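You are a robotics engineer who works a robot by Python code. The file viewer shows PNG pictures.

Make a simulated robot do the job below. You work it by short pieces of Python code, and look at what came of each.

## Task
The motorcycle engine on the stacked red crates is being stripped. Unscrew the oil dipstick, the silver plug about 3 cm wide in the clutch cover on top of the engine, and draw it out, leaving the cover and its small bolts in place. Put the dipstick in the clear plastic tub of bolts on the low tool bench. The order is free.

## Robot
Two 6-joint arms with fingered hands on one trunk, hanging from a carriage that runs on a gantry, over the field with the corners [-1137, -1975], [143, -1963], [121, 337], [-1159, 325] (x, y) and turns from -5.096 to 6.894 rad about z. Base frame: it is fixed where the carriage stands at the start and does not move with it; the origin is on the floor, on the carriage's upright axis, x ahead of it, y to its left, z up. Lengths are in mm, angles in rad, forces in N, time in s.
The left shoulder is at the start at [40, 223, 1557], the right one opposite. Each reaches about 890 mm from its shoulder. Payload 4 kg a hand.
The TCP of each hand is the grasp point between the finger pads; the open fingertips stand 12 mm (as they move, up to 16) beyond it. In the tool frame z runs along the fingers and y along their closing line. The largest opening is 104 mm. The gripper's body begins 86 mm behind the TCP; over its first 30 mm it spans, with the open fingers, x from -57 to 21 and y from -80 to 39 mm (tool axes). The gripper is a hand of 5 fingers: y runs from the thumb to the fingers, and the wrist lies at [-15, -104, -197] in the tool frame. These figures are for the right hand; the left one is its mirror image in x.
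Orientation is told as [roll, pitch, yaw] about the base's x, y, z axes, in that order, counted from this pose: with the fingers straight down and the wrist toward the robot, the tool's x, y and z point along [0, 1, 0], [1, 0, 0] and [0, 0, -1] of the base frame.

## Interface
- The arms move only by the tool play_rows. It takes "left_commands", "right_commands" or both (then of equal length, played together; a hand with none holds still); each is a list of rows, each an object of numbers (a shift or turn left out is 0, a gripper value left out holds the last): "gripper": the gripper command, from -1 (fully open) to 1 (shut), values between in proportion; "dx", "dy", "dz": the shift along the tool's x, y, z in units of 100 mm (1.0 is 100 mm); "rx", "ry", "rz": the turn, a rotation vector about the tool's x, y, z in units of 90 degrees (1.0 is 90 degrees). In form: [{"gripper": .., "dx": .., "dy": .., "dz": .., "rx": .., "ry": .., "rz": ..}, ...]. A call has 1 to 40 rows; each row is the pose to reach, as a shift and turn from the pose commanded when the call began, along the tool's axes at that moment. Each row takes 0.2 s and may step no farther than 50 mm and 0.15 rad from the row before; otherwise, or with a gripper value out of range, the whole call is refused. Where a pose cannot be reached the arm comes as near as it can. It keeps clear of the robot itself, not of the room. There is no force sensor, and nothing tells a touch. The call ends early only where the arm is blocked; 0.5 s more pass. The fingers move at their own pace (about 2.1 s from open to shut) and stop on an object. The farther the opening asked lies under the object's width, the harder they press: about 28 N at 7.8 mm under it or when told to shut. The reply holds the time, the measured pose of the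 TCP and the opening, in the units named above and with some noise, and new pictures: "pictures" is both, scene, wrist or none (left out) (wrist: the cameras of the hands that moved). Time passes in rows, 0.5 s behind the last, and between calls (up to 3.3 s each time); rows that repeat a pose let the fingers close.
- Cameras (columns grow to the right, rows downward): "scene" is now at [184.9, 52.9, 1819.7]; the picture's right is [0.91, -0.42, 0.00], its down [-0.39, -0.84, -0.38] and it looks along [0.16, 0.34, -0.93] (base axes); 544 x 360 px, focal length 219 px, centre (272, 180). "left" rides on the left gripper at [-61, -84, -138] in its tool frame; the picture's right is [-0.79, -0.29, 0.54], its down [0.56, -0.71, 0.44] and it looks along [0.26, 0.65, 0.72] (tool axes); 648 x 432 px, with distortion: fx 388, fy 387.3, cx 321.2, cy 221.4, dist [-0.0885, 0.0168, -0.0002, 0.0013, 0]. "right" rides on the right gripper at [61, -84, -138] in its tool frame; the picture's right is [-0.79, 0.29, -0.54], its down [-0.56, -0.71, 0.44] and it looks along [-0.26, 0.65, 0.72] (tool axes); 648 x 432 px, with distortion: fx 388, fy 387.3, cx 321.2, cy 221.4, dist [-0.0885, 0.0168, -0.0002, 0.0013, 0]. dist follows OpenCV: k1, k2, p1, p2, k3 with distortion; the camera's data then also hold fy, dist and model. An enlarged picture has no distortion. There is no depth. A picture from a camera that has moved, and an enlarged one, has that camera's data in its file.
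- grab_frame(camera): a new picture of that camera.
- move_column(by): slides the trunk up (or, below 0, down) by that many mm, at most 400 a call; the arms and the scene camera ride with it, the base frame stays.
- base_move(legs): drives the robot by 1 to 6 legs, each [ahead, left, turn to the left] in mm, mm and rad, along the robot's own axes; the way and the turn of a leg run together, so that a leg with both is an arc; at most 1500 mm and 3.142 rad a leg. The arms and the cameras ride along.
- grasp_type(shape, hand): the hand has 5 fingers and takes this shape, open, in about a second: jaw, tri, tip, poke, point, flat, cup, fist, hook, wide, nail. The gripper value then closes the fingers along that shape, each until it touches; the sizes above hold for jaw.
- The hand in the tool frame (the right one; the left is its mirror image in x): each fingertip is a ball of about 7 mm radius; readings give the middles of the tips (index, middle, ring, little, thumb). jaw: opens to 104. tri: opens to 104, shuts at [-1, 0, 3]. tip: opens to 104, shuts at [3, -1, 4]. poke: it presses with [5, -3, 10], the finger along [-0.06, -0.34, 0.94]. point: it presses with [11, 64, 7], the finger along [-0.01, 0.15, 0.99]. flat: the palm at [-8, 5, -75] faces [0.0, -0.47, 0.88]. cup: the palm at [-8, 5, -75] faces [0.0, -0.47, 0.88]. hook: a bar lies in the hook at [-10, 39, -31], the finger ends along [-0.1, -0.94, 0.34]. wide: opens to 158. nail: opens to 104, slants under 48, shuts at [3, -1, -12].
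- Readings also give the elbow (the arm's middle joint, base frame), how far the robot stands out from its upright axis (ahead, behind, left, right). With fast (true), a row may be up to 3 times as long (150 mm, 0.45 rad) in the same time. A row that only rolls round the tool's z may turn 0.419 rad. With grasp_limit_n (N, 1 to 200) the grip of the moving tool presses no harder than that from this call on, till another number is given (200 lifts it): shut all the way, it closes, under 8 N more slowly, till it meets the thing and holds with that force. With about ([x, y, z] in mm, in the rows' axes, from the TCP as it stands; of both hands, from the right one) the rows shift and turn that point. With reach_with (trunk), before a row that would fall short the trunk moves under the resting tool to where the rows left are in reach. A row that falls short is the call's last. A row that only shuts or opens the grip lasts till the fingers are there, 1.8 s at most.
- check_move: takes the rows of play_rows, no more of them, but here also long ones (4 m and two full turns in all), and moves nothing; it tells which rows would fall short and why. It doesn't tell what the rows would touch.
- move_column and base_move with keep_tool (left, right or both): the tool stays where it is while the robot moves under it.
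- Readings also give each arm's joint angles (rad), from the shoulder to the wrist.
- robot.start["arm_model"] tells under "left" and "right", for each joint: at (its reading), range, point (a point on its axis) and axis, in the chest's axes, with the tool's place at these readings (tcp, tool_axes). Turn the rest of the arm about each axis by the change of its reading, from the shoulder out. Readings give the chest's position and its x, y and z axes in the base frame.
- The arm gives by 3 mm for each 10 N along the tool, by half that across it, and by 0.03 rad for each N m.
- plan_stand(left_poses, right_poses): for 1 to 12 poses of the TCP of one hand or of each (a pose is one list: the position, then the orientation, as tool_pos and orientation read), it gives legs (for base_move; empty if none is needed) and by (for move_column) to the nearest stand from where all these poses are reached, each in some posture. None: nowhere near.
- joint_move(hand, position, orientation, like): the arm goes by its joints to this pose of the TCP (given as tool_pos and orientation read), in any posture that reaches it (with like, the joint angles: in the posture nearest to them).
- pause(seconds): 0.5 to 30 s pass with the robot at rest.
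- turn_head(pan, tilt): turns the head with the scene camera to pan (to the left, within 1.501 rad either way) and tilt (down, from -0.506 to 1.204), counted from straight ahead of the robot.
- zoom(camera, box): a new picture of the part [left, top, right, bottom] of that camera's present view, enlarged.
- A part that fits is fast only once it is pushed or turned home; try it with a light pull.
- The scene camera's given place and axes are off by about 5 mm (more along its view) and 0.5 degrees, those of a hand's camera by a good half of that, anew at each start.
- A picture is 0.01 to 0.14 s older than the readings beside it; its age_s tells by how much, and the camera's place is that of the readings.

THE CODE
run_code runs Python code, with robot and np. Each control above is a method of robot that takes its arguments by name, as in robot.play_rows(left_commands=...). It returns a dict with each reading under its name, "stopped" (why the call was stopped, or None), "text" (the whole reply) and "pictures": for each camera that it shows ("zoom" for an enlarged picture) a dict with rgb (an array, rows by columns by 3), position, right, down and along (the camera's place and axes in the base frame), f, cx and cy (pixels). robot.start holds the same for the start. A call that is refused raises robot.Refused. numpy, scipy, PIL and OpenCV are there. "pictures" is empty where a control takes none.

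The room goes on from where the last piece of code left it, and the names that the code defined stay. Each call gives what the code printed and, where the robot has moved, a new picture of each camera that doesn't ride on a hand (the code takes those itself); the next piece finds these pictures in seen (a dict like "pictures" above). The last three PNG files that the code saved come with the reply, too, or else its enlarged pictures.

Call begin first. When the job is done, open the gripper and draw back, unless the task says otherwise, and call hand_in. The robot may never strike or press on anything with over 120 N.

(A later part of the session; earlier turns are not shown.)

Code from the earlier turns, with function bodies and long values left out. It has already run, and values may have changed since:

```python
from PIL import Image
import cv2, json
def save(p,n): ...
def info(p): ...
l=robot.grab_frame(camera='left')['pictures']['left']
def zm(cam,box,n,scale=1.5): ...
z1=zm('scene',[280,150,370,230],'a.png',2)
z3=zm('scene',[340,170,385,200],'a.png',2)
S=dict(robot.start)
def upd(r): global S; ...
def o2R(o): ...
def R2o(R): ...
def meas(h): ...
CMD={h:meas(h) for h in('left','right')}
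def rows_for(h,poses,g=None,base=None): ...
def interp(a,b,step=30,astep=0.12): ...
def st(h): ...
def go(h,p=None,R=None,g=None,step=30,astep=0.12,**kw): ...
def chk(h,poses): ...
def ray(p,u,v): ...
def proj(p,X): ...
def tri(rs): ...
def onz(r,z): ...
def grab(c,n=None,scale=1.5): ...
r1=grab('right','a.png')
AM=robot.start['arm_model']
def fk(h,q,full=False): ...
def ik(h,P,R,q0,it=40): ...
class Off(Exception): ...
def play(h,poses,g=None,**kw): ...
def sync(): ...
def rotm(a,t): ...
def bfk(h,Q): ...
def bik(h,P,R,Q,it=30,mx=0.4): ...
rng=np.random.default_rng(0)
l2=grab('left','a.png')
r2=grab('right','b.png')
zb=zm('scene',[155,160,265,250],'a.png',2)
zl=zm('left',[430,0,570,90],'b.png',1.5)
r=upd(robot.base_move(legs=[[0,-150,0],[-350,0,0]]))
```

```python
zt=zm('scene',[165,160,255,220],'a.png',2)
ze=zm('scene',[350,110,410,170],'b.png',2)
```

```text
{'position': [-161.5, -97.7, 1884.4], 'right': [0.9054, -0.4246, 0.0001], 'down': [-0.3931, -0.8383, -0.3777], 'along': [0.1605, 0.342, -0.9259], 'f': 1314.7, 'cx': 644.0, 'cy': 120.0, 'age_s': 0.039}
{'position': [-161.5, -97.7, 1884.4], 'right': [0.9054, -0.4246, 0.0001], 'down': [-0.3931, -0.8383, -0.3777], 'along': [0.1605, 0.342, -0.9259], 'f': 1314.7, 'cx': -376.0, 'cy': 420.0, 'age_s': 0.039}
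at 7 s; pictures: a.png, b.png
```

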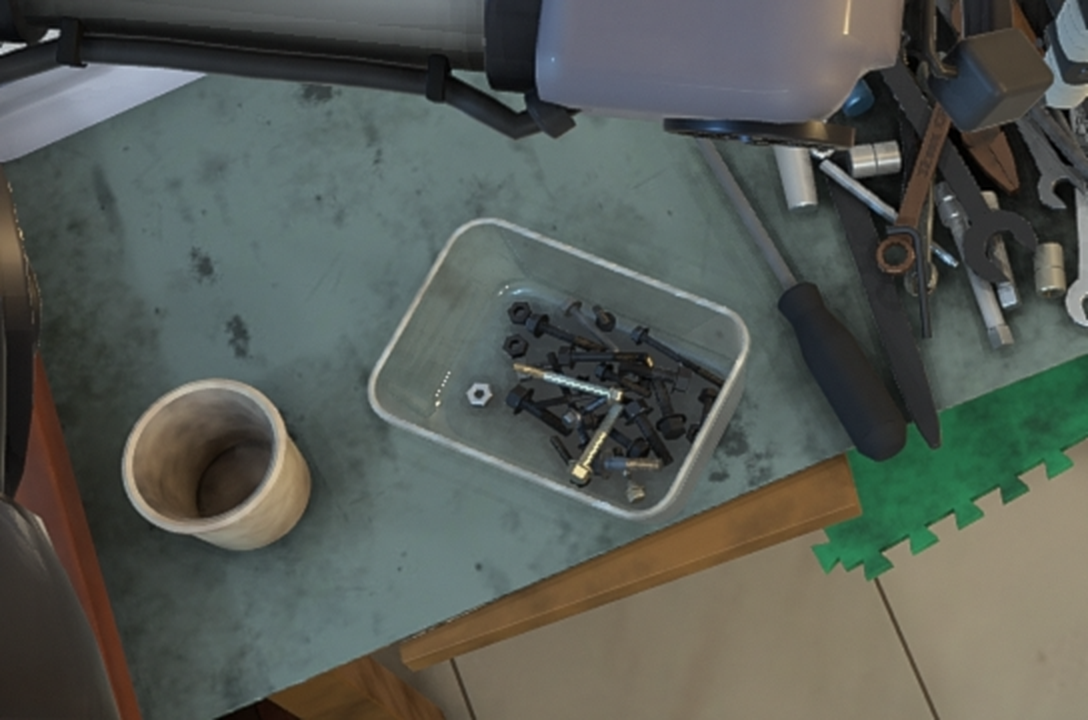

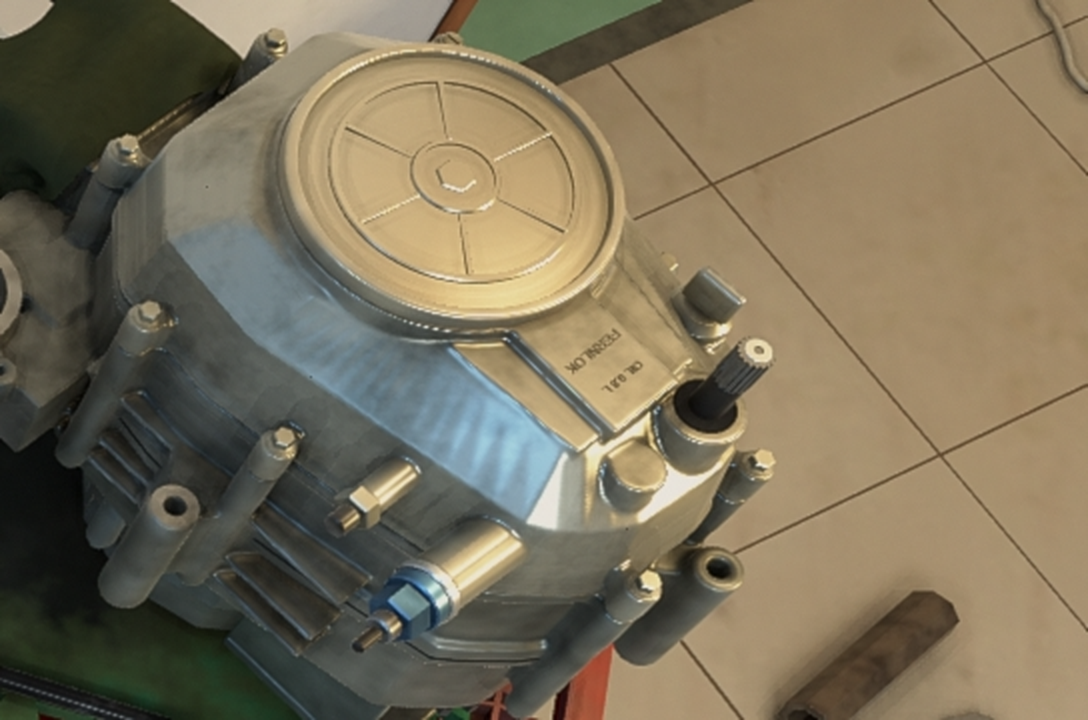

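```python
for a,b in[((425,520),(895,255)),((420,440),(875,158)),((541,527),(1050,268)),((378,668),(850,452))]:
    print(tri([ray(zb,a[0]/2,a[1]/2),ray(zt,b[0]/2,b[1]/2)]))
print('shaft',tri([ray(ze,757/2,350/2),ray(z3,427/2,574/2)]))
print('centre',tri([ray(ze,455/2,175/2),ray(z1,592/2,205/2)]))
print('tab a',tri([ray(ze,742/2,299/2),ray(z3,437/2,392/2),ray(zl,329/1.5,107/1.5)]))
print('tab b',tri([ray(ze,707/2,268/2),ray(z3,360/2,304/2),ray(zl,244/1.5,190/1.5)]))
for z in (450,500):
  print([onz(ray(zt,u/2,v/2),z) for u,v in[(475,210),(760,320),(655,530),(360,405),(560,365)]])
```

```text
(array([-128.75 ,  472.718,  562.61 ]), [0.24, 0.24])
(array([-116.842,  538.019,  547.965]), [0.01, 0.01])
(array([-54.372, 435.377, 548.125]), [0.77, 0.77])
(array([-192.789,  383.038,  557.79 ]), [2.01, 2.01])
shaft (array([ 591.095,  155.725, 1030.282]), [0.82, 0.82])
centre (array([ 554.537,  282.376, 1004.481]), [0.5, 0.5])
tab a (array([ 616.826,  182.703, 1014.784]), [2.52, 1.4, 1.19])
tab b (array([ 613.773,  200.602, 1014.556]), [2.74, 1.74, 1.19])
[array([-340.424,  653.8  ,  450.   ]), array([-212.409,  517.057,  450.   ]), array([-310.963,  423.771,  450.   ]), array([-438.993,  565.775,  450.   ]), array([-326.94 ,  540.119,  450.   ])]
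[array([-334.187,  627.605,  500.   ]), array([-210.634,  495.628,  500.   ]), array([-305.753,  405.594,  500.   ]), array([-429.32 ,  542.648,  500.   ]), array([-321.173,  517.886,  500.   ])]
at 7 s; pictures: none, as the robot has not moved
```

```python
def chest():
    return np.array(S['chest position']),np.array(S['chest axes']).T
def sols(h,P,R,n=40):
    c,Rc=chest();rg=np.array(AM[h]['range'])
    Q,ok=bik(h,np.tile(Rc.T@(np.array(P)-c),(n,1)),np.tile(Rc.T@R,(n,1,1)),rng.uniform(rg[:,0],rg[:,1],(n,7))*0.8,60)
    out=[]
    for q in Q[ok]:
        if all(np.abs(q-o).max()>0.1 for o in out): out.append(q)
    return out
c,_=chest()
for q in sols('right',c+[420,-330,-520],o2R([0,0,0])): print(q)
for sh in('tri','tip'):
    upd(robot.grasp_type(shape=sh,hand='left')); print(sh,S['left_opening'],S['left_fingertips'],S['left_tool_pos'])
    for g in(0.4,1):
        play('left',[CMD['left']]*2,g=g); print(g,S['left_opening'],S['left_fingertips'])
l3=grab('left','a.png')
```

```text
[-0.197  0.623  0.     1.762 -2.618  0.889 -2.999]
[-0.204  0.222  0.     1.907  0.168 -1.051  0.084]
tri 104.0 [[-10.2, 57.8, 3.4], [9.8, 58.9, 4.8], [25.9, -7.3, -52.1], [41.4, -11.1, -56.1], [-0.1, -59.0, 2.2]] [-17.5, 250.9, 1160.4]
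0.4 31.4 [[-8.2, 23.1, 4.5], [9.5, 23.3, 4.3], [25.9, -6.6, -54.8], [42.3, -10.0, -61.6], [0.3, -24.1, 2.7]]
1 0.0 [[-5.7, 6.5, 4.0], [10.1, 0.7, 1.6], [26.4, -7.2, -57.6], [41.7, -10.5, -65.2], [0.2, -2.6, 1.5]]
tip 97.1 [[-10.5, 54.2, 3.8], [10.0, -3.5, -47.2], [26.3, -6.6, -55.9], [42.3, -10.1, -61.8], [1.6, -53.3, 2.8]] [-17.5, 250.8, 1160.4]
0.4 30.3 [[-7.2, 22.0, 4.9], [9.4, -3.4, -47.7], [25.7, -7.0, -55.1], [42.3, -10.1, -61.8], [-0.2, -23.0, 3.3]]
1 0.0 [[-4.1, 1.5, 3.2], [9.8, -3.8, -48.9], [26.1, -7.2, -56.7], [41.8, -10.8, -63.0], [1.9, -4.6, 1.6]]
at 17 s; pictures: scene, a.png
```

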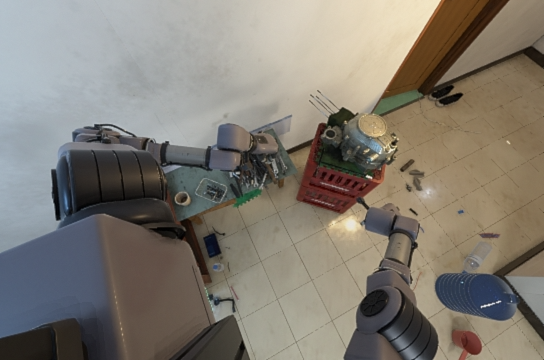

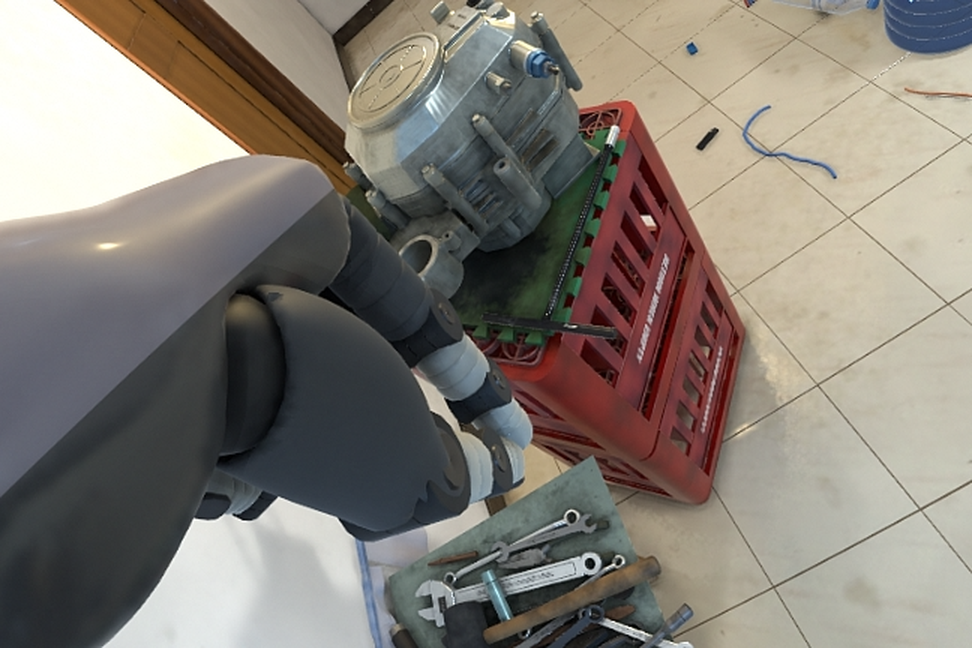

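```python
upd(robot.grasp_type(shape='tri',hand='left'))
c,_=chest()
r=upd(robot.joint_move(hand='right',position=(c+[420,-330,-520]).tolist(),orientation=[0,0,0],like=[-0.204,0.222,0,1.907,0.168,-1.051,0.084])); sync(); st('right'); st('left')
play('left',[CMD['left']]*2,g=0.8); print(S['left_opening'],S['left_fingertips'])
for yaw in (0.8,1.2,1.57):
  for pit in (0,-0.3,-0.6):
    print(yaw,pit,[q.round(2).tolist() for q in sols('right',c+[400,-100,-560],o2R([0,pit,yaw]))])
```

```text
right pos [73.0, -479.0, 1100.3] ori [0.001, 0.001, -0.002] open 103.7 q [-0.206, 0.222, 0.0, 1.906, 0.169, -1.049, 0.086] chest [-346.3, -150.0, 1620.4]
left pos [-17.5, 250.9, 1160.3] ori [0.0, 0.001, -0.001] open 102.6 q [-0.675, 0.84, 0.0, 2.187, 0.258, -0.803, 0.642] chest [-346.3, -150.0, 1620.4]
11.3 [[-7.5, 11.4, 3.9], [10.8, 11.4, 3.9], [25.8, -6.3, -54.9], [41.7, -9.8, -61.0], [0.1, -12.9, 2.8]]
0.8 0 [[-0.12, 0.05, 0.0, 1.63, -2.59, 1.09, 2.2], [-0.13, -0.31, 0.0, 1.79, 0.2, -1.24, -0.93]]
0.8 -0.3 [[-0.21, 0.1, 0.0, 1.52, -2.09, 0.8, 1.82], [-0.23, -0.15, 0.0, 1.84, 0.64, -1.02, -1.06]]
0.8 -0.6 [[-0.25, 0.06, 0.0, 1.33, -1.47, 0.76, 1.2], [-0.28, 0.02, 0.0, 1.76, 1.23, -0.81, -1.38]]
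1.2 0 [[-0.02, -0.22, 0.0, 1.72, 0.39, -1.47, -1.22], [-0.01, 0.08, 0.0, 1.5, -2.44, 1.29, 1.82]]
1.2 -0.3 [[-0.05, 0.14, 0.0, 1.35, -1.99, 1.14, 1.54], [-0.08, -0.03, 0.0, 1.72, 0.87, -1.32, -1.29]]
1.2 -0.6 [[-0.05, 0.15, 0.0, 1.13, -1.57, 1.16, 1.17], [-0.08, 0.13, 0.0, 1.58, 1.38, -1.19, -1.53]]
1.57 0 [[0.11, 0.07, 0.0, 1.36, -2.42, 1.5, 1.5], [0.09, -0.19, 0.0, 1.61, 0.46, -1.67, -1.5]]
1.57 -0.3 [[0.09, -0.0, 0.0, 1.54, 0.94, -1.61, -1.52], [0.12, 0.14, 0.0, 1.16, -2.04, 1.45, 1.3]]
1.57 -0.6 [[0.14, 0.12, 0.0, 1.32, 1.37, -1.56, -1.68], [0.19, 0.16, 0.0, 0.86, -1.73, 1.51, 1.04]]
at 24 s; pictures: scene
```

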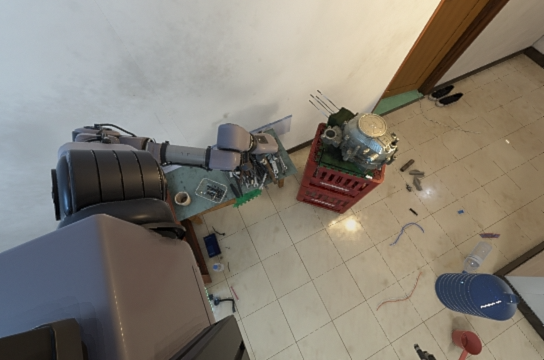

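```python
upd(robot.grasp_type(shape='fist',hand='right'))
c,_=chest()
W=np.array([490,280,-520.])
CR=np.array([61,-84,-138.]);cr=dict(right=np.array([-0.79,0.29,-0.54]),down=np.array([-0.56,-0.71,0.44]),along=np.array([-0.26,0.65,0.72]))
def vcam(P,R):
    return dict(position=P+R@CR,right=R@cr['right'],down=R@cr['down'],along=R@cr['along'],f=388,cx=321.2,cy=221.4)
for P in([500,0,-540],[500,-50,-540],[550,-50,-540],[560,0,-540]):
  for yaw in (1.3,1.57):
   for pit in (-0.4,-0.6):
    R=o2R([0,pit,yaw]);v=vcam(np.array(P,float),R)
    print(P,yaw,pit,v['position'].round(),proj(v,W).round(),[q.round(2).tolist() for q in sols('right',c+P,R,20) if q[5]<0])
```

```text
[500, 0, -540] 1.3 -0.4 [ 406. -110. -446.] [[278.  61.]] [[0.26, -0.19, 0.0, 1.31, 0.84, -1.3, -1.4]]
[500, 0, -540] 1.3 -0.6 [ 402. -126. -474.] [[248. 106.]] [[0.27, -0.1, 0.0, 1.22, 1.16, -1.26, -1.55]]
[500, 0, -540] 1.57 -0.4 [ 439. -131. -446.] [[339. 107.]] [[0.44, -0.16, 0.0, 1.07, 0.91, -1.47, -1.59]]
[500, 0, -540] 1.57 -0.6 [ 439. -147. -474.] [[306. 148.]] [[0.49, -0.08, 0.0, 0.88, 1.19, -1.46, -1.74]]
[500, -50, -540] 1.3 -0.4 [ 406. -160. -446.] [[275.  47.]] [[0.26, -0.08, 0.0, 1.34, 0.95, -1.34, -1.4]]
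[500, -50, -540] 1.3 -0.6 [ 402. -176. -474.] [[243.  96.]] [[0.27, 0.0, 0.0, 1.23, 1.26, -1.29, -1.56]]
[500, -50, -540] 1.57 -0.4 [ 439. -181. -446.] [[339.  97.]] [[0.43, -0.06, 0.0, 1.1, 0.99, -1.52, -1.6]]
[500, -50, -540] 1.57 -0.6 [ 439. -197. -474.] [[305. 142.]] [[0.49, 0.01, 0.0, 0.89, 1.26, -1.51, -1.75]]
[550, -50, -540] 1.3 -0.4 [ 456. -160. -446.] [[233.  16.]] [[0.44, -0.07, 0.0, 1.07, 0.98, -1.28, -1.47]]
[550, -50, -540] 1.3 -0.6 [ 452. -176. -474.] [[203.  67.]] [[0.47, 0.01, 0.0, 0.92, 1.29, -1.26, -1.66]]
[550, -50, -540] 1.57 -0.4 [ 489. -181. -446.] [[305.  69.]] [[0.69, -0.05, 0.0, 0.64, 1.02, -1.42, -1.75]]
[550, -50, -540] 1.57 -0.6 [ 489. -197. -474.] [[271. 116.]] []
[560, 0, -540] 1.3 -0.4 [ 466. -110. -446.] [[222.  20.]] [[0.49, -0.16, 0.0, 0.97, 0.91, -1.21, -1.47]]
[560, 0, -540] 1.3 -0.6 [ 462. -126. -474.] [[195.  68.]] [[0.53, -0.08, 0.0, 0.82, 1.23, -1.2, -1.68]]
[560, 0, -540] 1.57 -0.4 [ 499. -131. -446.] [[292.  69.]] []
[560, 0, -540] 1.57 -0.6 [ 499. -147. -474.] [[261. 114.]] []
at 26 s; pictures: scene
```

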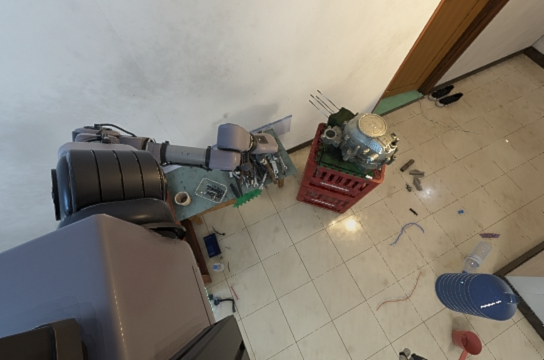

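```python
sync()
go('left',c+W,o2R([0,0,0]))
go('right',c+[510,-30,-560],o2R([0,-0.55,1.45]))
ro=grab('right','a.png')
def zat(cam,X,w,n,scale=1.5,p=None):
    p=p or robot.grab_frame(camera=cam)['pictures'][cam]
    u,v=proj(p,X)[0];H,Wd=p['rgb'].shape[:2];hh=w*2/3
    x0=int(np.clip(u-w/2,0,Wd-w));y0=int(np.clip(v-hh/2,0,H-hh))
    z=robot.zoom(camera=cam,box=[x0,y0,x0+int(w),y0+int(hh)])['pictures']['zoom']
    if n:
        im=Image.fromarray(z['rgb']); im.resize((int(im.width*scale),int(im.height*scale)),Image.LANCZOS).save(n)
    return z
zh=zat('right',c+W+[0,0,40],180,'b.png',p=ro)
```

```text
left pos [143.0, 128.2, 1099.7] ori [0.0, 0.003, -0.001] open 11.4 q [0.017, 0.026, 0.0, 1.714, 0.024, -1.087, 0.003] chest [-346.3, -150.0, 1620.4]
right pos [163.5, -180.7, 1060.5] ori [-0.003, -0.545, 1.454] open 0.0 q [0.45, -0.04, 0.0, 0.915, 1.183, -1.363, -1.714] chest [-346.3, -150.0, 1620.4]
at 31 s; pictures: scene, a.png, b.png
```

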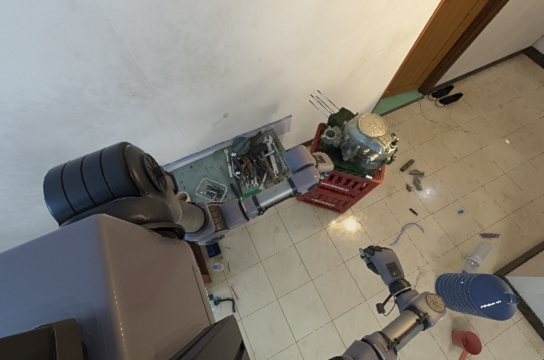

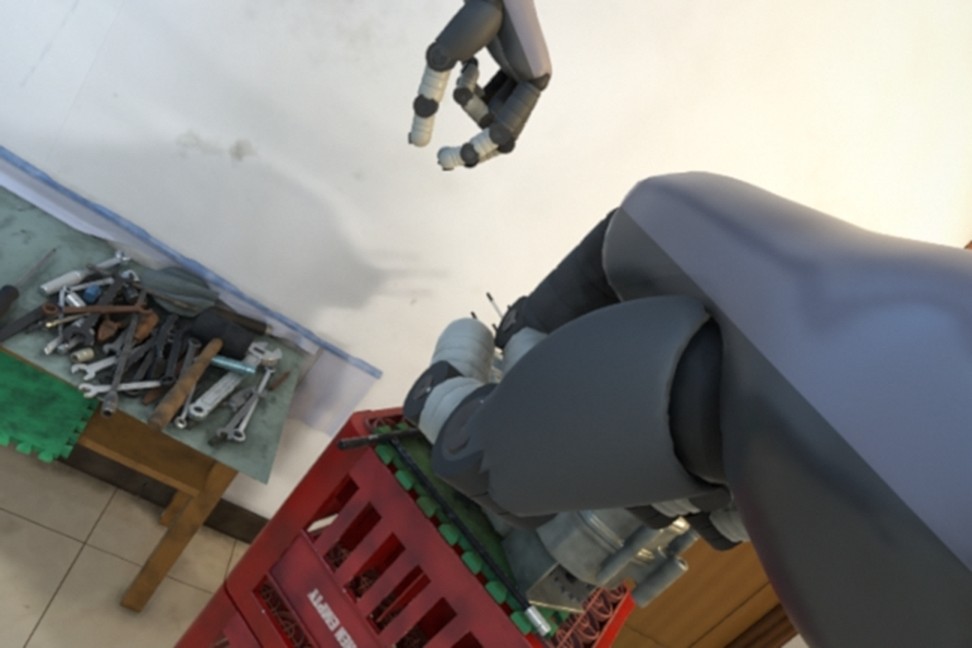

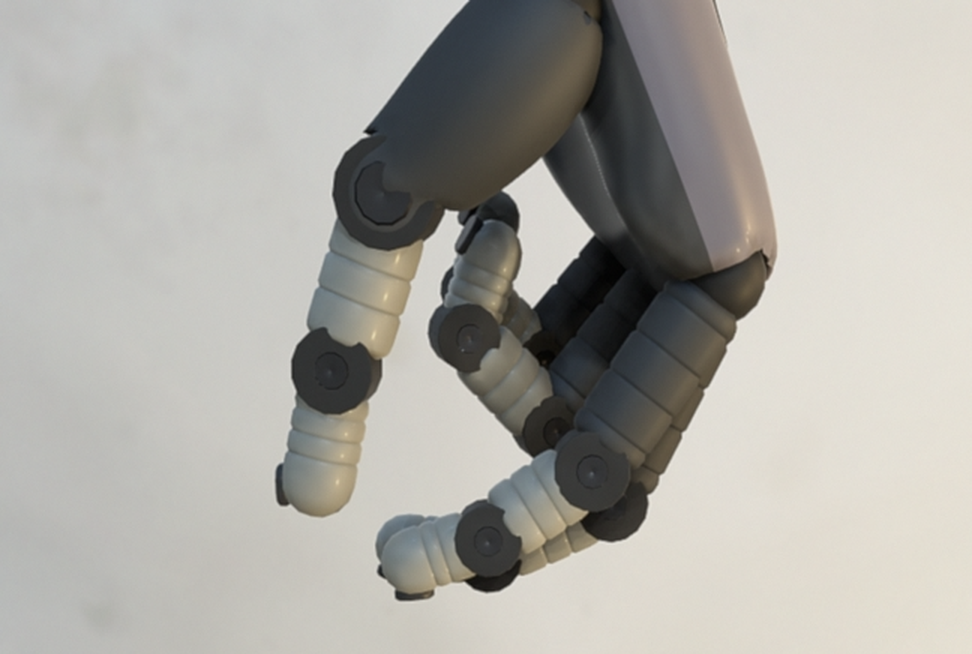

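```python
def rect(p,O,ex,ey,xr,yr,s=6,grid=10):
    xs=np.arange(xr[0],xr[1],1/s);ys=np.arange(yr[0],yr[1],1/s)
    X,Y=np.meshgrid(xs,ys)
    P=np.array(O,float)+X[...,None]*np.array(ex)+Y[...,None]*np.array(ey)
    uv=proj(p,P.reshape(-1,3)).reshape(X.shape+(2,)).astype(np.float32)
    im=cv2.remap(np.ascontiguousarray(p['rgb']),uv[...,0],uv[...,1],cv2.INTER_CUBIC)
    ov=im.copy()
    if grid:
      for x in range(int(np.ceil(xr[0]/grid))*grid,int(xr[1]),grid):
        u=int(round((x-xr[0])*s));cv2.line(ov,(u,0),(u,im.shape[0]),(255,0,0) if x==0 else (0,160,255),1);cv2.putText(im,str(x),(u+2,12),0,0.4,(255,255,0),1);cv2.putText(ov,str(x),(u+2,12),0,0.4,(255,255,0),1)
      for y in range(int(np.ceil(yr[0]/grid))*grid,int(yr[1]),grid):
        v=int(round((y-yr[0])*s));cv2.line(ov,(0,v),(im.shape[1],v),(255,0,0) if y==0 else (0,160,255),1);cv2.putText(im,str(y),(2,v-2),0,0.4,(255,255,0),1);cv2.putText(ov,str(y),(2,v-2),0,0.4,(255,255,0),1)
    return cv2.addWeighted(im,0.6,ov,0.4,0)
def sv(im,n): Image.fromarray(im).save(n)
P,R=meas('left')
sv(rect(zh,P,R[:,1],R[:,2],(-70,80),(-90,25)),'a.png')
go('left',R=o2R([0,0,-1.5]))
zh2=zat('right',c+W+[0,0,40],180,None)
P,R=meas('left')
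sv(rect(zh2,P,R[:,0],R[:,2],(-70,80),(-90,25)),'b.png')
```

```text
left pos [142.8, 127.9, 1099.8] ori [0.004, -0.002, -1.495] open 11.4 q [0.358, 0.257, 0.0, 1.349, 0.894, -1.67, -1.471] chest [-347.1, -151.6, 1622.0]
at 34 s; pictures: scene, a.png, b.png
```

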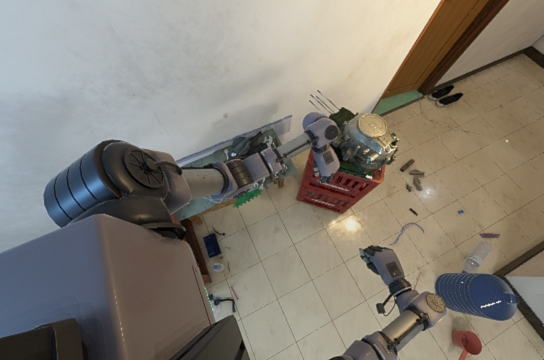

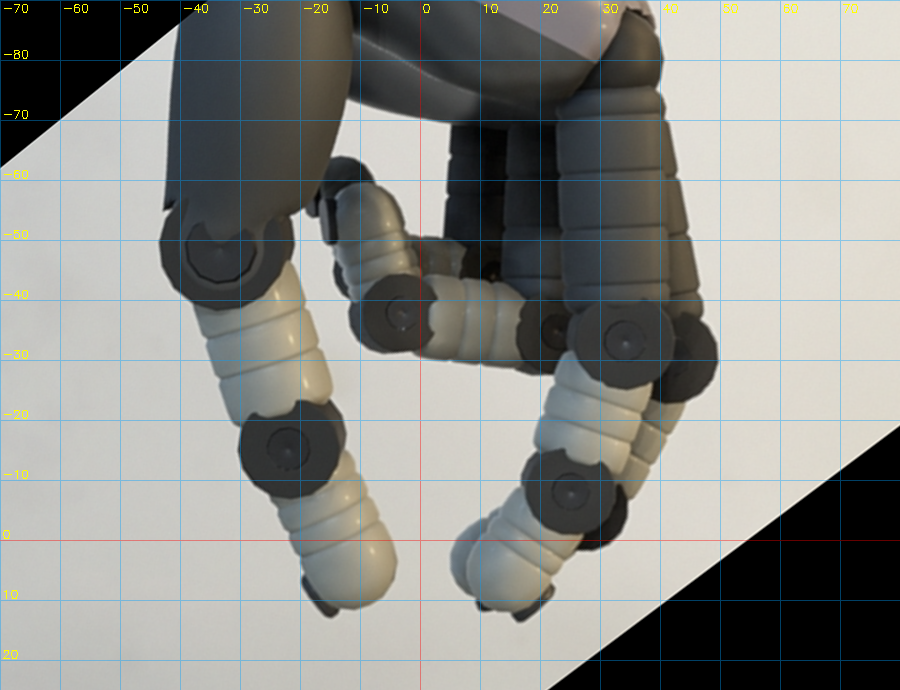

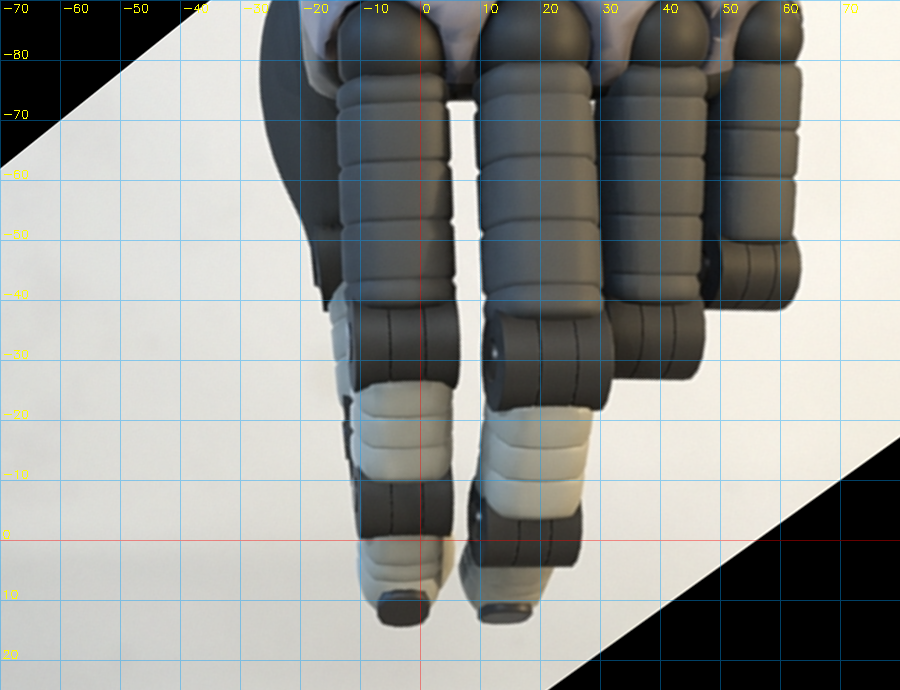

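```python
go('left',CMD['left'][0]+[0,0,30],o2R([0,0,0]),g=-0.2)
x,y,hd=S['robot x, y, heading'];print(x,y,hd)
r=upd(robot.base_move(legs=[[0,-90-y,0],[118-x,0,0]])); sync(); print(S['robot x, y, heading']); st('left'); st('right')
la=grab('left','a.png'); ra=grab('right','b.png')
```

```text
left pos [143.6, 129.7, 1131.6] ori [-0.001, 0.003, 0.002] open 60.2 q [0.026, 0.031, 0.0, 1.803, 0.028, -1.185, 0.01] chest [-347.0, -151.5, 1622.0]
-348.9 -150.7 -0.004
[121.3, -89.4, -0.006]
left pos [607.5, 187.8, 1131.0] ori [0.0, 0.003, -0.003] open 60.2 q [0.026, 0.03, 0.0, 1.805, 0.028, -1.187, 0.007] chest [117.8, -90.6, 1620.6]
right pos [626.5, -122.8, 1060.0] ori [-0.001, -0.545, 1.449] open 0.0 q [0.452, -0.04, 0.0, 0.911, 1.183, -1.361, -1.714] chest [117.8, -90.6, 1620.6]
at 41 s; pictures: scene, a.png, b.png
```

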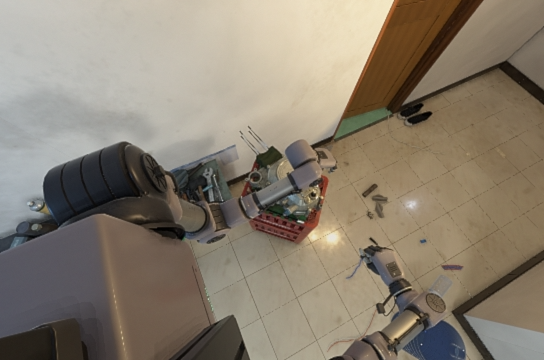

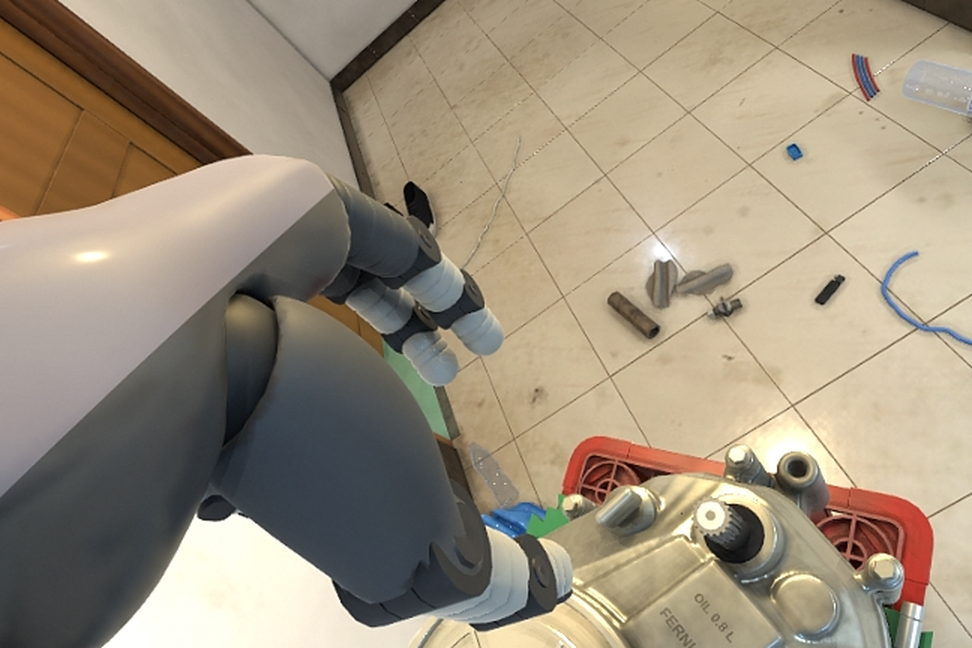

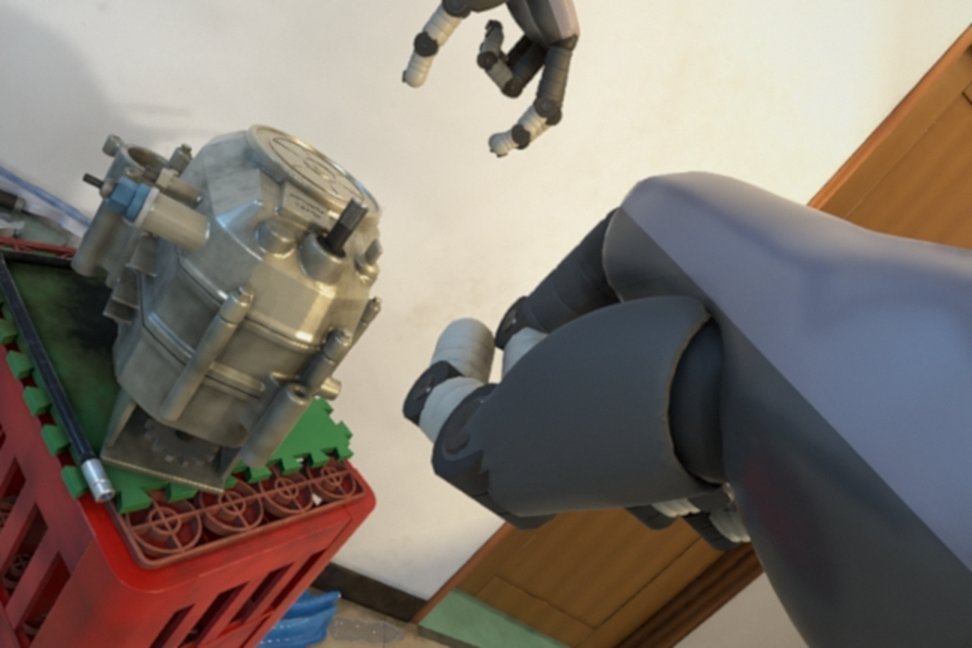

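```python
PL=np.array([616,191,1008.])
A1=zat('left',[600,175,1020],130,'a.png')
A2=zat('right',[600,175,1020],110,'b.png')
go('left',[590,160,1100],o2R([0,0,1.2]))
A3=zat('left',[600,175,1020],190,'c.png')
```

```text
OFF 20.753072061745414 0.513032266994551
clock: 42.5
left_tool_pos: [599.3, 172.4, 1113.8]
left_orientation: [-0.006, 0.001, 0.687]
left_opening: 60.2
left_shape: tri
left_fingertips: [[-8.5, 37.9, 3.6], [9.7, 38.0, 4.3], [25.8, -6.3, -54.9], [41.7, -9.8, -61.0], [-0.1, -38.7, 2.4]]
left_joint angles: [0.037, -0.199, 0.0, 1.632, -0.618, -1.171, 0.745]
left_elbow: [201.5, 64.3, 1284.7]
left hand out of reach, approached as far as the arm can: row 7 (row 7: the arm would meet the robot's body; short by 3.0 mm and 0.07 rad)
right_tool_pos: [628.8, -123.0, 1060.4]
right_orientation: [-0.001, -0.545, 1.449]
right_opening: 0.0
right_shape: fist
right_fingertips: [[7.7, -4.3, -57.1], [-10.1, -7.1, -56.2], [-25.5, -9.9, -62.0], [-41.6, -10.8, -66.8], [19.8, 18.3, -19.3]]
right_joint angles: [0.452, -0.04, 0.0, 0.911, 1.183, -1.361, -1.714]
right_elbow: [336.8, -300.9, 1324.9]
left joints allow a turn about the tool's z of: [2.793, 0.0]
trunk travel left (down, up): [-794.0, 6.0]
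robot x, y, heading: [121.7, -89.4, -0.006]
stands out: [569.0, 94.0, 327.0, 281.0]
chest position: [118.2, -90.5, 1620.6]
chest axes: [[1.0, -0.0022, 0.0], [0.0022, 1.0, 0.0], [0.0, 0.0, 1.0]]
head pan, tilt: [1.133, 1.183]
Traceback (most recent call last):
  File "code19", line 5, in <module>
    go('left',[590,160,1100],o2R([0,0,1.2]))
    ~~^^^^^^^^^^^^^^^^^^^^^^^^^^^^^^^^^^^^^^
  File "code4", line 41, in go
    r=play(h,interp(CMD[h],(p,R),step,astep),g,**kw); st(h); return r
  File "code6", line 8, in play
    print('OFF',e,ea); print(r['text']); CMD[h]=(pm,Rm); raise Off()
                                                         ^^^^^^^^^^^
Off
at 42 s; pictures: scene, a.png, b.png
```

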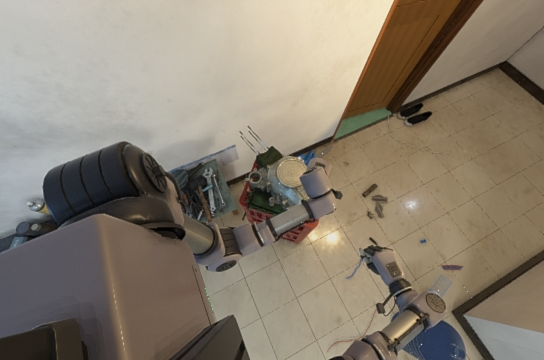

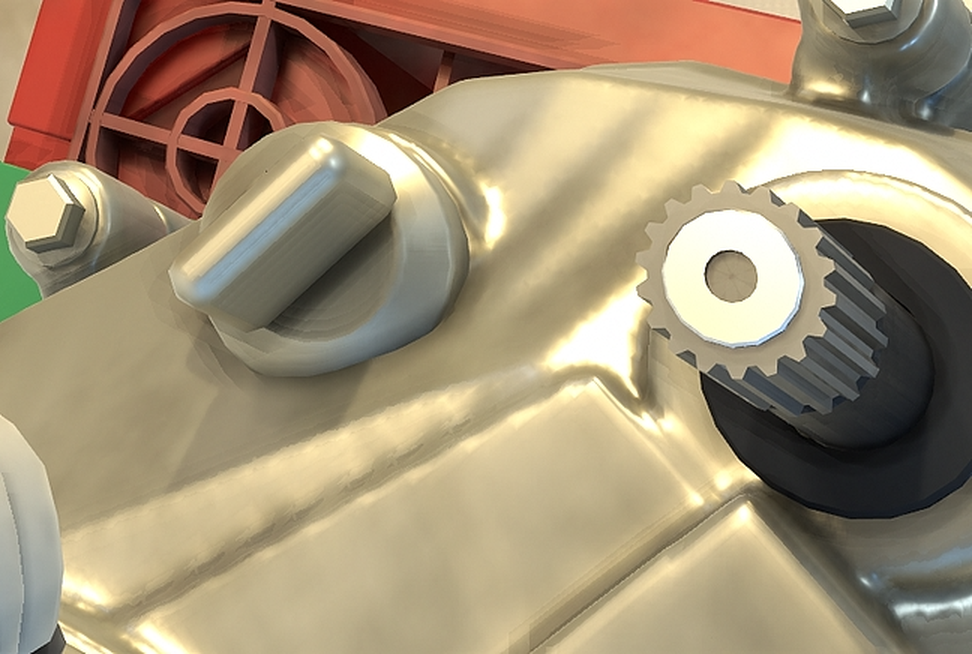

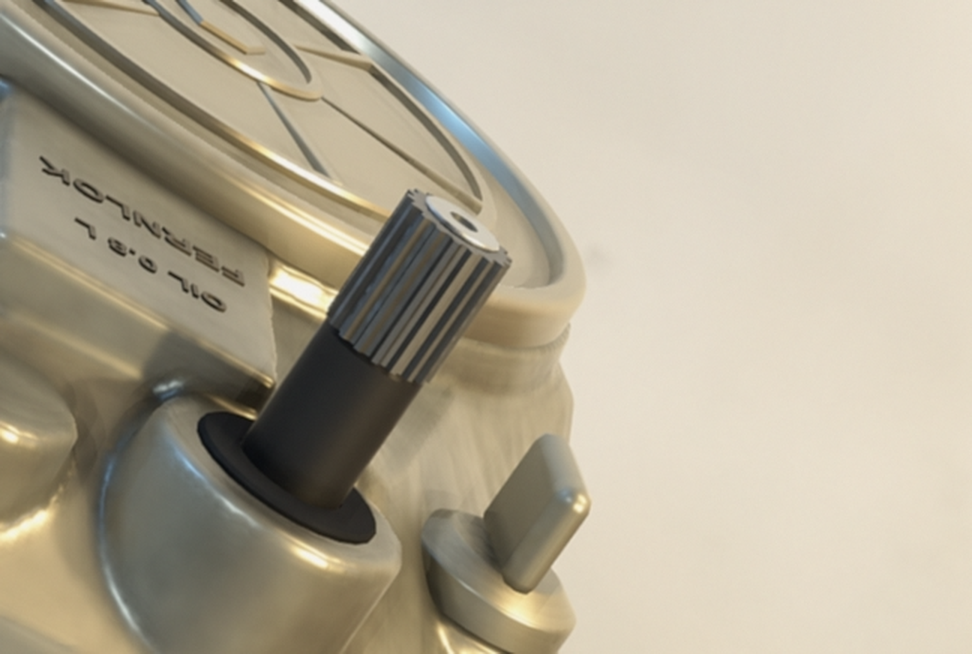

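```python
def T2(*a): return tri([ray(p,u/1.5,v/1.5) for p,u,v in a])
print('shaft',T2((A1,731,276),(A2,463,221)))
print('tab near',T2((A1,323,150),(A2,577,497)))
print('tab far',T2((A1,190,285),(A2,552,437)))
A3=zat('left',[600,175,1020],170,'a.png')
A4=zat('right',[616,191,995],90,'b.png')
```

```text
shaft (array([ 587.373,  152.193, 1036.159]), [1.8, 1.8])
tab near (array([ 622.906,  182.796, 1006.594]), [2.03, 2.03])
tab far (array([ 618.073,  200.624, 1006.562]), [1.9, 1.9])
at 42 s; pictures: a.png, b.png
```

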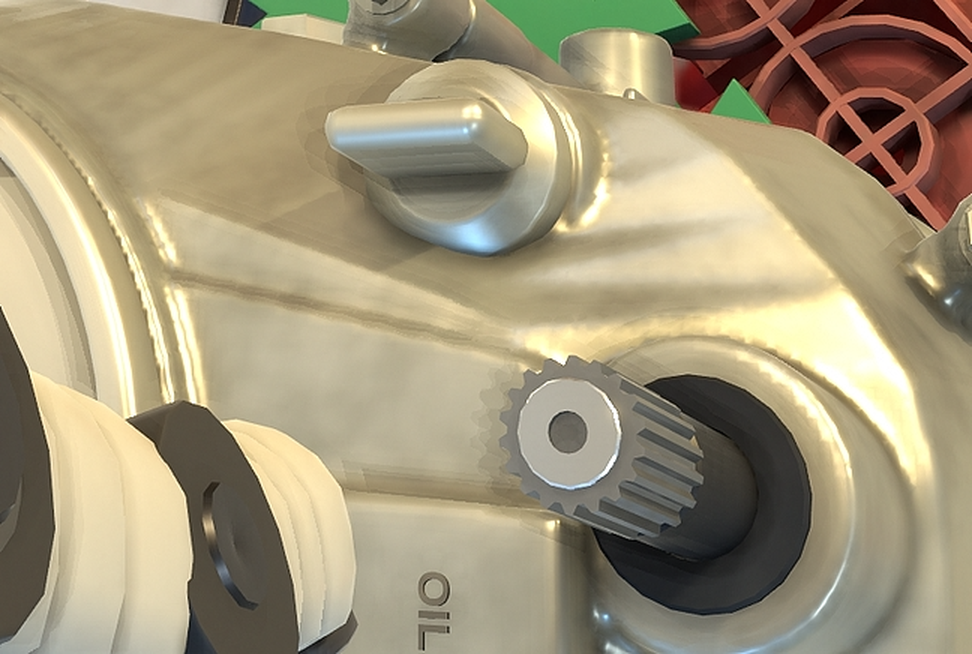

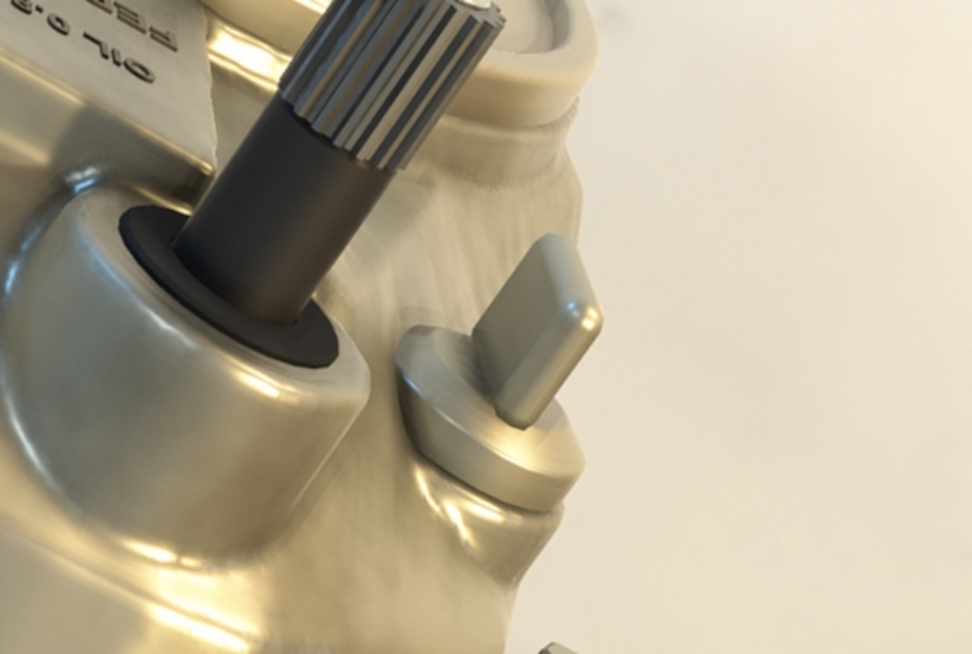

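```python
def path(h,Pr,yaws,q0):
    q=np.array([q0],float);out=[]
    for y in yaws:
        q,ok=bik(h,np.array([Pr],float),o2R([0,0,y])[None],q,10)
        if not ok[0]: return None
        out.append(q[0].copy())
    return np.array(out)
q0=[0.026,0.03,0,1.8,0.028,-1.187,0.007]
for x in(400,450,500):
 for y in(330,380,430):
  for z in(-600,-540,-480):
    a=path('left',[x,y,z],np.arange(0,1.91,0.1),q0);b=path('left',[x,y,z],-np.arange(0,1.71,0.1),q0)
    if a is None or b is None: print(x,y,z,None,a is None,b is None);continue
    Q=np.r_[b[::-1],a]
    print(x,y,z,'j2min',Q[:,1].min().round(2),'j4min',Q[:,3].min().round(2),'j6',Q[:,5].min().round(2),Q[:,5].max().round(2),'maxstep',np.abs(np.diff(Q,axis=0)).max().round(2))
```

```text
400 330 -600 j2min -0.1 j4min 1.2 j6 -1.64 -0.8 maxstep 0.13
400 330 -540 j2min -0.12 j4min 1.41 j6 -1.74 -0.98 maxstep 0.11
400 330 -480 j2min -0.14 j4min 1.58 j6 -1.88 -1.12 maxstep 0.11
400 380 -600 j2min 0.0 j4min 1.13 j6 -1.64 -0.76 maxstep 0.14
400 380 -540 j2min 0.0 j4min 1.4 j6 -1.74 -0.9 maxstep 0.12
400 380 -480 j2min 0.01 j4min 1.59 j6 -1.89 -0.97 maxstep 0.12
400 430 -600 j2min 0.11 j4min 0.93 j6 -1.64 -0.71 maxstep 0.15
400 430 -540 j2min 0.12 j4min 1.25 j6 -1.73 -0.81 maxstep 0.14
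400 430 -480 j2min 0.14 j4min 1.46 j6 -1.88 -0.83 maxstep 0.15
450 330 -600 j2min -0.09 j4min 0.98 j6 -1.62 -0.81 maxstep 0.14
450 330 -540 j2min -0.11 j4min 1.22 j6 -1.76 -1.0 maxstep 0.11
450 330 -480 j2min -0.12 j4min 1.4 j6 -1.86 -1.18 maxstep 0.1
450 380 -600 j2min 0.0 j4min 0.79 j6 -1.61 -0.79 maxstep 0.14
450 380 -540 j2min 0.0 j4min 1.15 j6 -1.75 -0.95 maxstep 0.12
450 380 -480 j2min 0.0 j4min 1.38 j6 -1.85 -1.09 maxstep 0.12
450 430 -600 None False True
450 430 -540 j2min 0.11 j4min 0.96 j6 -1.75 -0.89 maxstep 0.14
450 430 -480 j2min 0.12 j4min 1.23 j6 -1.85 -0.99 maxstep 0.13
500 330 -600 None False True
500 330 -540 j2min -0.09 j4min 0.97 j6 -1.72 -1.0 maxstep 0.12
500 330 -480 j2min -0.11 j4min 1.18 j6 -1.86 -1.19 maxstep 0.1
500 380 -600 None False True
500 380 -540 j2min 0.0 j4min 0.77 j6 -1.7 -0.97 maxstep 0.12
500 380 -480 j2min 0.0 j4min 1.09 j6 -1.85 -1.13 maxstep 0.11
500 430 -600 None False True
500 430 -540 None False True
500 430 -480 j2min 0.11 j4min 0.87 j6 -1.84 -1.06 maxstep 0.12
at 42 s; pictures: none, as the robot has not moved
```

```python
go('left',[620,192,1130],o2R([0,0,0.26]))
upd(robot.base_move(legs=[[0,-57,0],[0,0,-0.08]],keep_tool='left')); sync(); st('left')
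upd(robot.move_column(by=-62,keep_tool='left')); sync(); st('left'); st('right'); print(S['robot x, y, heading'])
PL=np.array([620.5,191.7,1006.6])
pp=[(PL+[0,0,0],o2R([0,0,y])) for y in [0.26,0.7,1.2,1.7,1.2,0.6,0,-0.6,-1.2,-1.6]]
chk('left',pp)
chk('left',[(PL+[0,0,z],o2R([0,0,0.3])) for z in (0,50,100,150,200)])
c,Rc=chest()
for P in([610,-70,1050],[620,-50,1060],[590,-60,1040]):
    R=o2R([0,-0.55,1.45]);v=vcam(np.array(P,float),R)
    print(P,v['position'].round(),proj(v,PL).round(),[q.round(2).tolist() for q in sols('right',P,R,20) if q[5]<0])
```

```text
left pos [619.1, 190.3, 1127.8] ori [0.007, 0.0, 0.259] open 60.2 q [0.059, -0.047, 0.0, 1.724, -0.222, -1.157, 0.272] chest [118.2, -90.7, 1620.6]
left pos [619.5, 190.4, 1128.0] ori [0.005, -0.001, 0.257] open 60.2 q [-0.035, 0.243, 0.0, 1.782, -0.014, -1.147, 0.424] chest [118.3, -147.9, 1620.6]
left pos [619.5, 190.5, 1128.2] ori [0.006, -0.004, 0.256] open 60.2 q [-0.007, 0.29, 0.0, 1.944, 0.031, -1.335, 0.433] chest [118.2, -148.2, 1560.1]
right pos [623.6, -221.0, 998.1] ori [-0.001, -0.545, 1.367] open 0.0 q [0.456, -0.04, 0.0, 0.902, 1.185, -1.36, -1.719] chest [118.2, -148.2, 1560.1]
[116.7, -152.0, -0.085]
every row is in reach
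left fingertips at the last pose, as now bent (base frame): [[611.0, 155.0, 1003.0], [630.0, 154.0, 1003.0], [647.0, 199.0, 1062.0], [663.0, 201.0, 1068.0], [622.0, 231.0, 1004.0]]
every row is in reach
left fingertips at the last pose, as now bent (base frame): [[660.0, 195.0, 1203.0], [654.0, 213.0, 1203.0], [607.0, 215.0, 1262.0], [599.0, 230.0, 1268.0], [584.0, 181.0, 1204.0]]
[610, -70, 1050] [ 532. -205. 1124.] [[271. 182.]] [[0.39, -0.34, 0.0, 1.09, 0.89, -1.37, -1.56]]
[620, -50, 1060] [ 542. -185. 1134.] [[258. 191.]] [[0.43, -0.38, 0.0, 1.04, 0.86, -1.34, -1.55]]
[590, -60, 1040] [ 512. -195. 1114.] [[292. 189.]] [[0.33, -0.37, 0.0, 1.13, 0.86, -1.36, -1.58]]
at 48 s; pictures: scene
```

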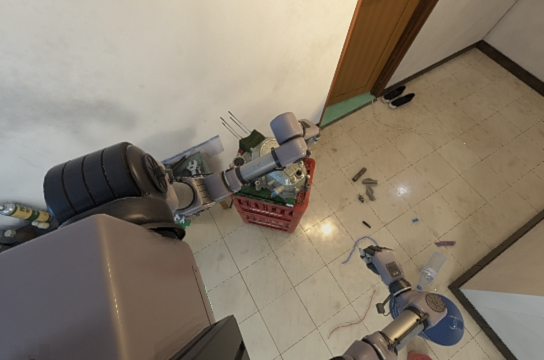

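```python
go('right',[650,-170,1000],o2R([0,-0.55,1.42]))
go('left',PL+[0,0,55],o2R([0,0,0.26]),g=0.62)
play('left',[CMD['left']]*2,g=0.62);st('left');print(S['left_fingertips'])
B1=zat('right',PL+[-5,0,25],110,'a.png')
B2=zat('left',PL+[-8,-8,20],220,'b.png')
P,R=meas('left')
sv(rect(B1,PL,[1,0,0],[0,0,-1],(-60,60),(-80,35)),'c.png')
```

```text
right pos [650.0, -169.7, 999.9] ori [-0.003, -0.548, 1.419] open 0.0 q [0.724, -0.115, 0.0, 0.421, 1.192, -1.26, -1.913] chest [118.9, -148.5, 1560.0]
left pos [619.7, 192.4, 1062.7] ori [0.001, 0.005, 0.255] open 24.9 q [-0.031, 0.246, 0.0, 1.763, -0.002, -1.134, 0.422] chest [118.9, -148.5, 1560.0]
left pos [620.0, 192.6, 1063.2] ori [0.001, 0.009, 0.254] open 18.1 q [-0.031, 0.248, 0.0, 1.765, 0.0, -1.136, 0.424] chest [118.9, -148.4, 1560.0]
[[-7.7, 16.7, 4.4], [9.5, 16.6, 4.3], [26.9, -6.9, -54.9], [41.1, -10.2, -62.6], [-0.4, -17.0, 2.5]]
at 51 s; pictures: scene, a.png, b.png, c.png
```

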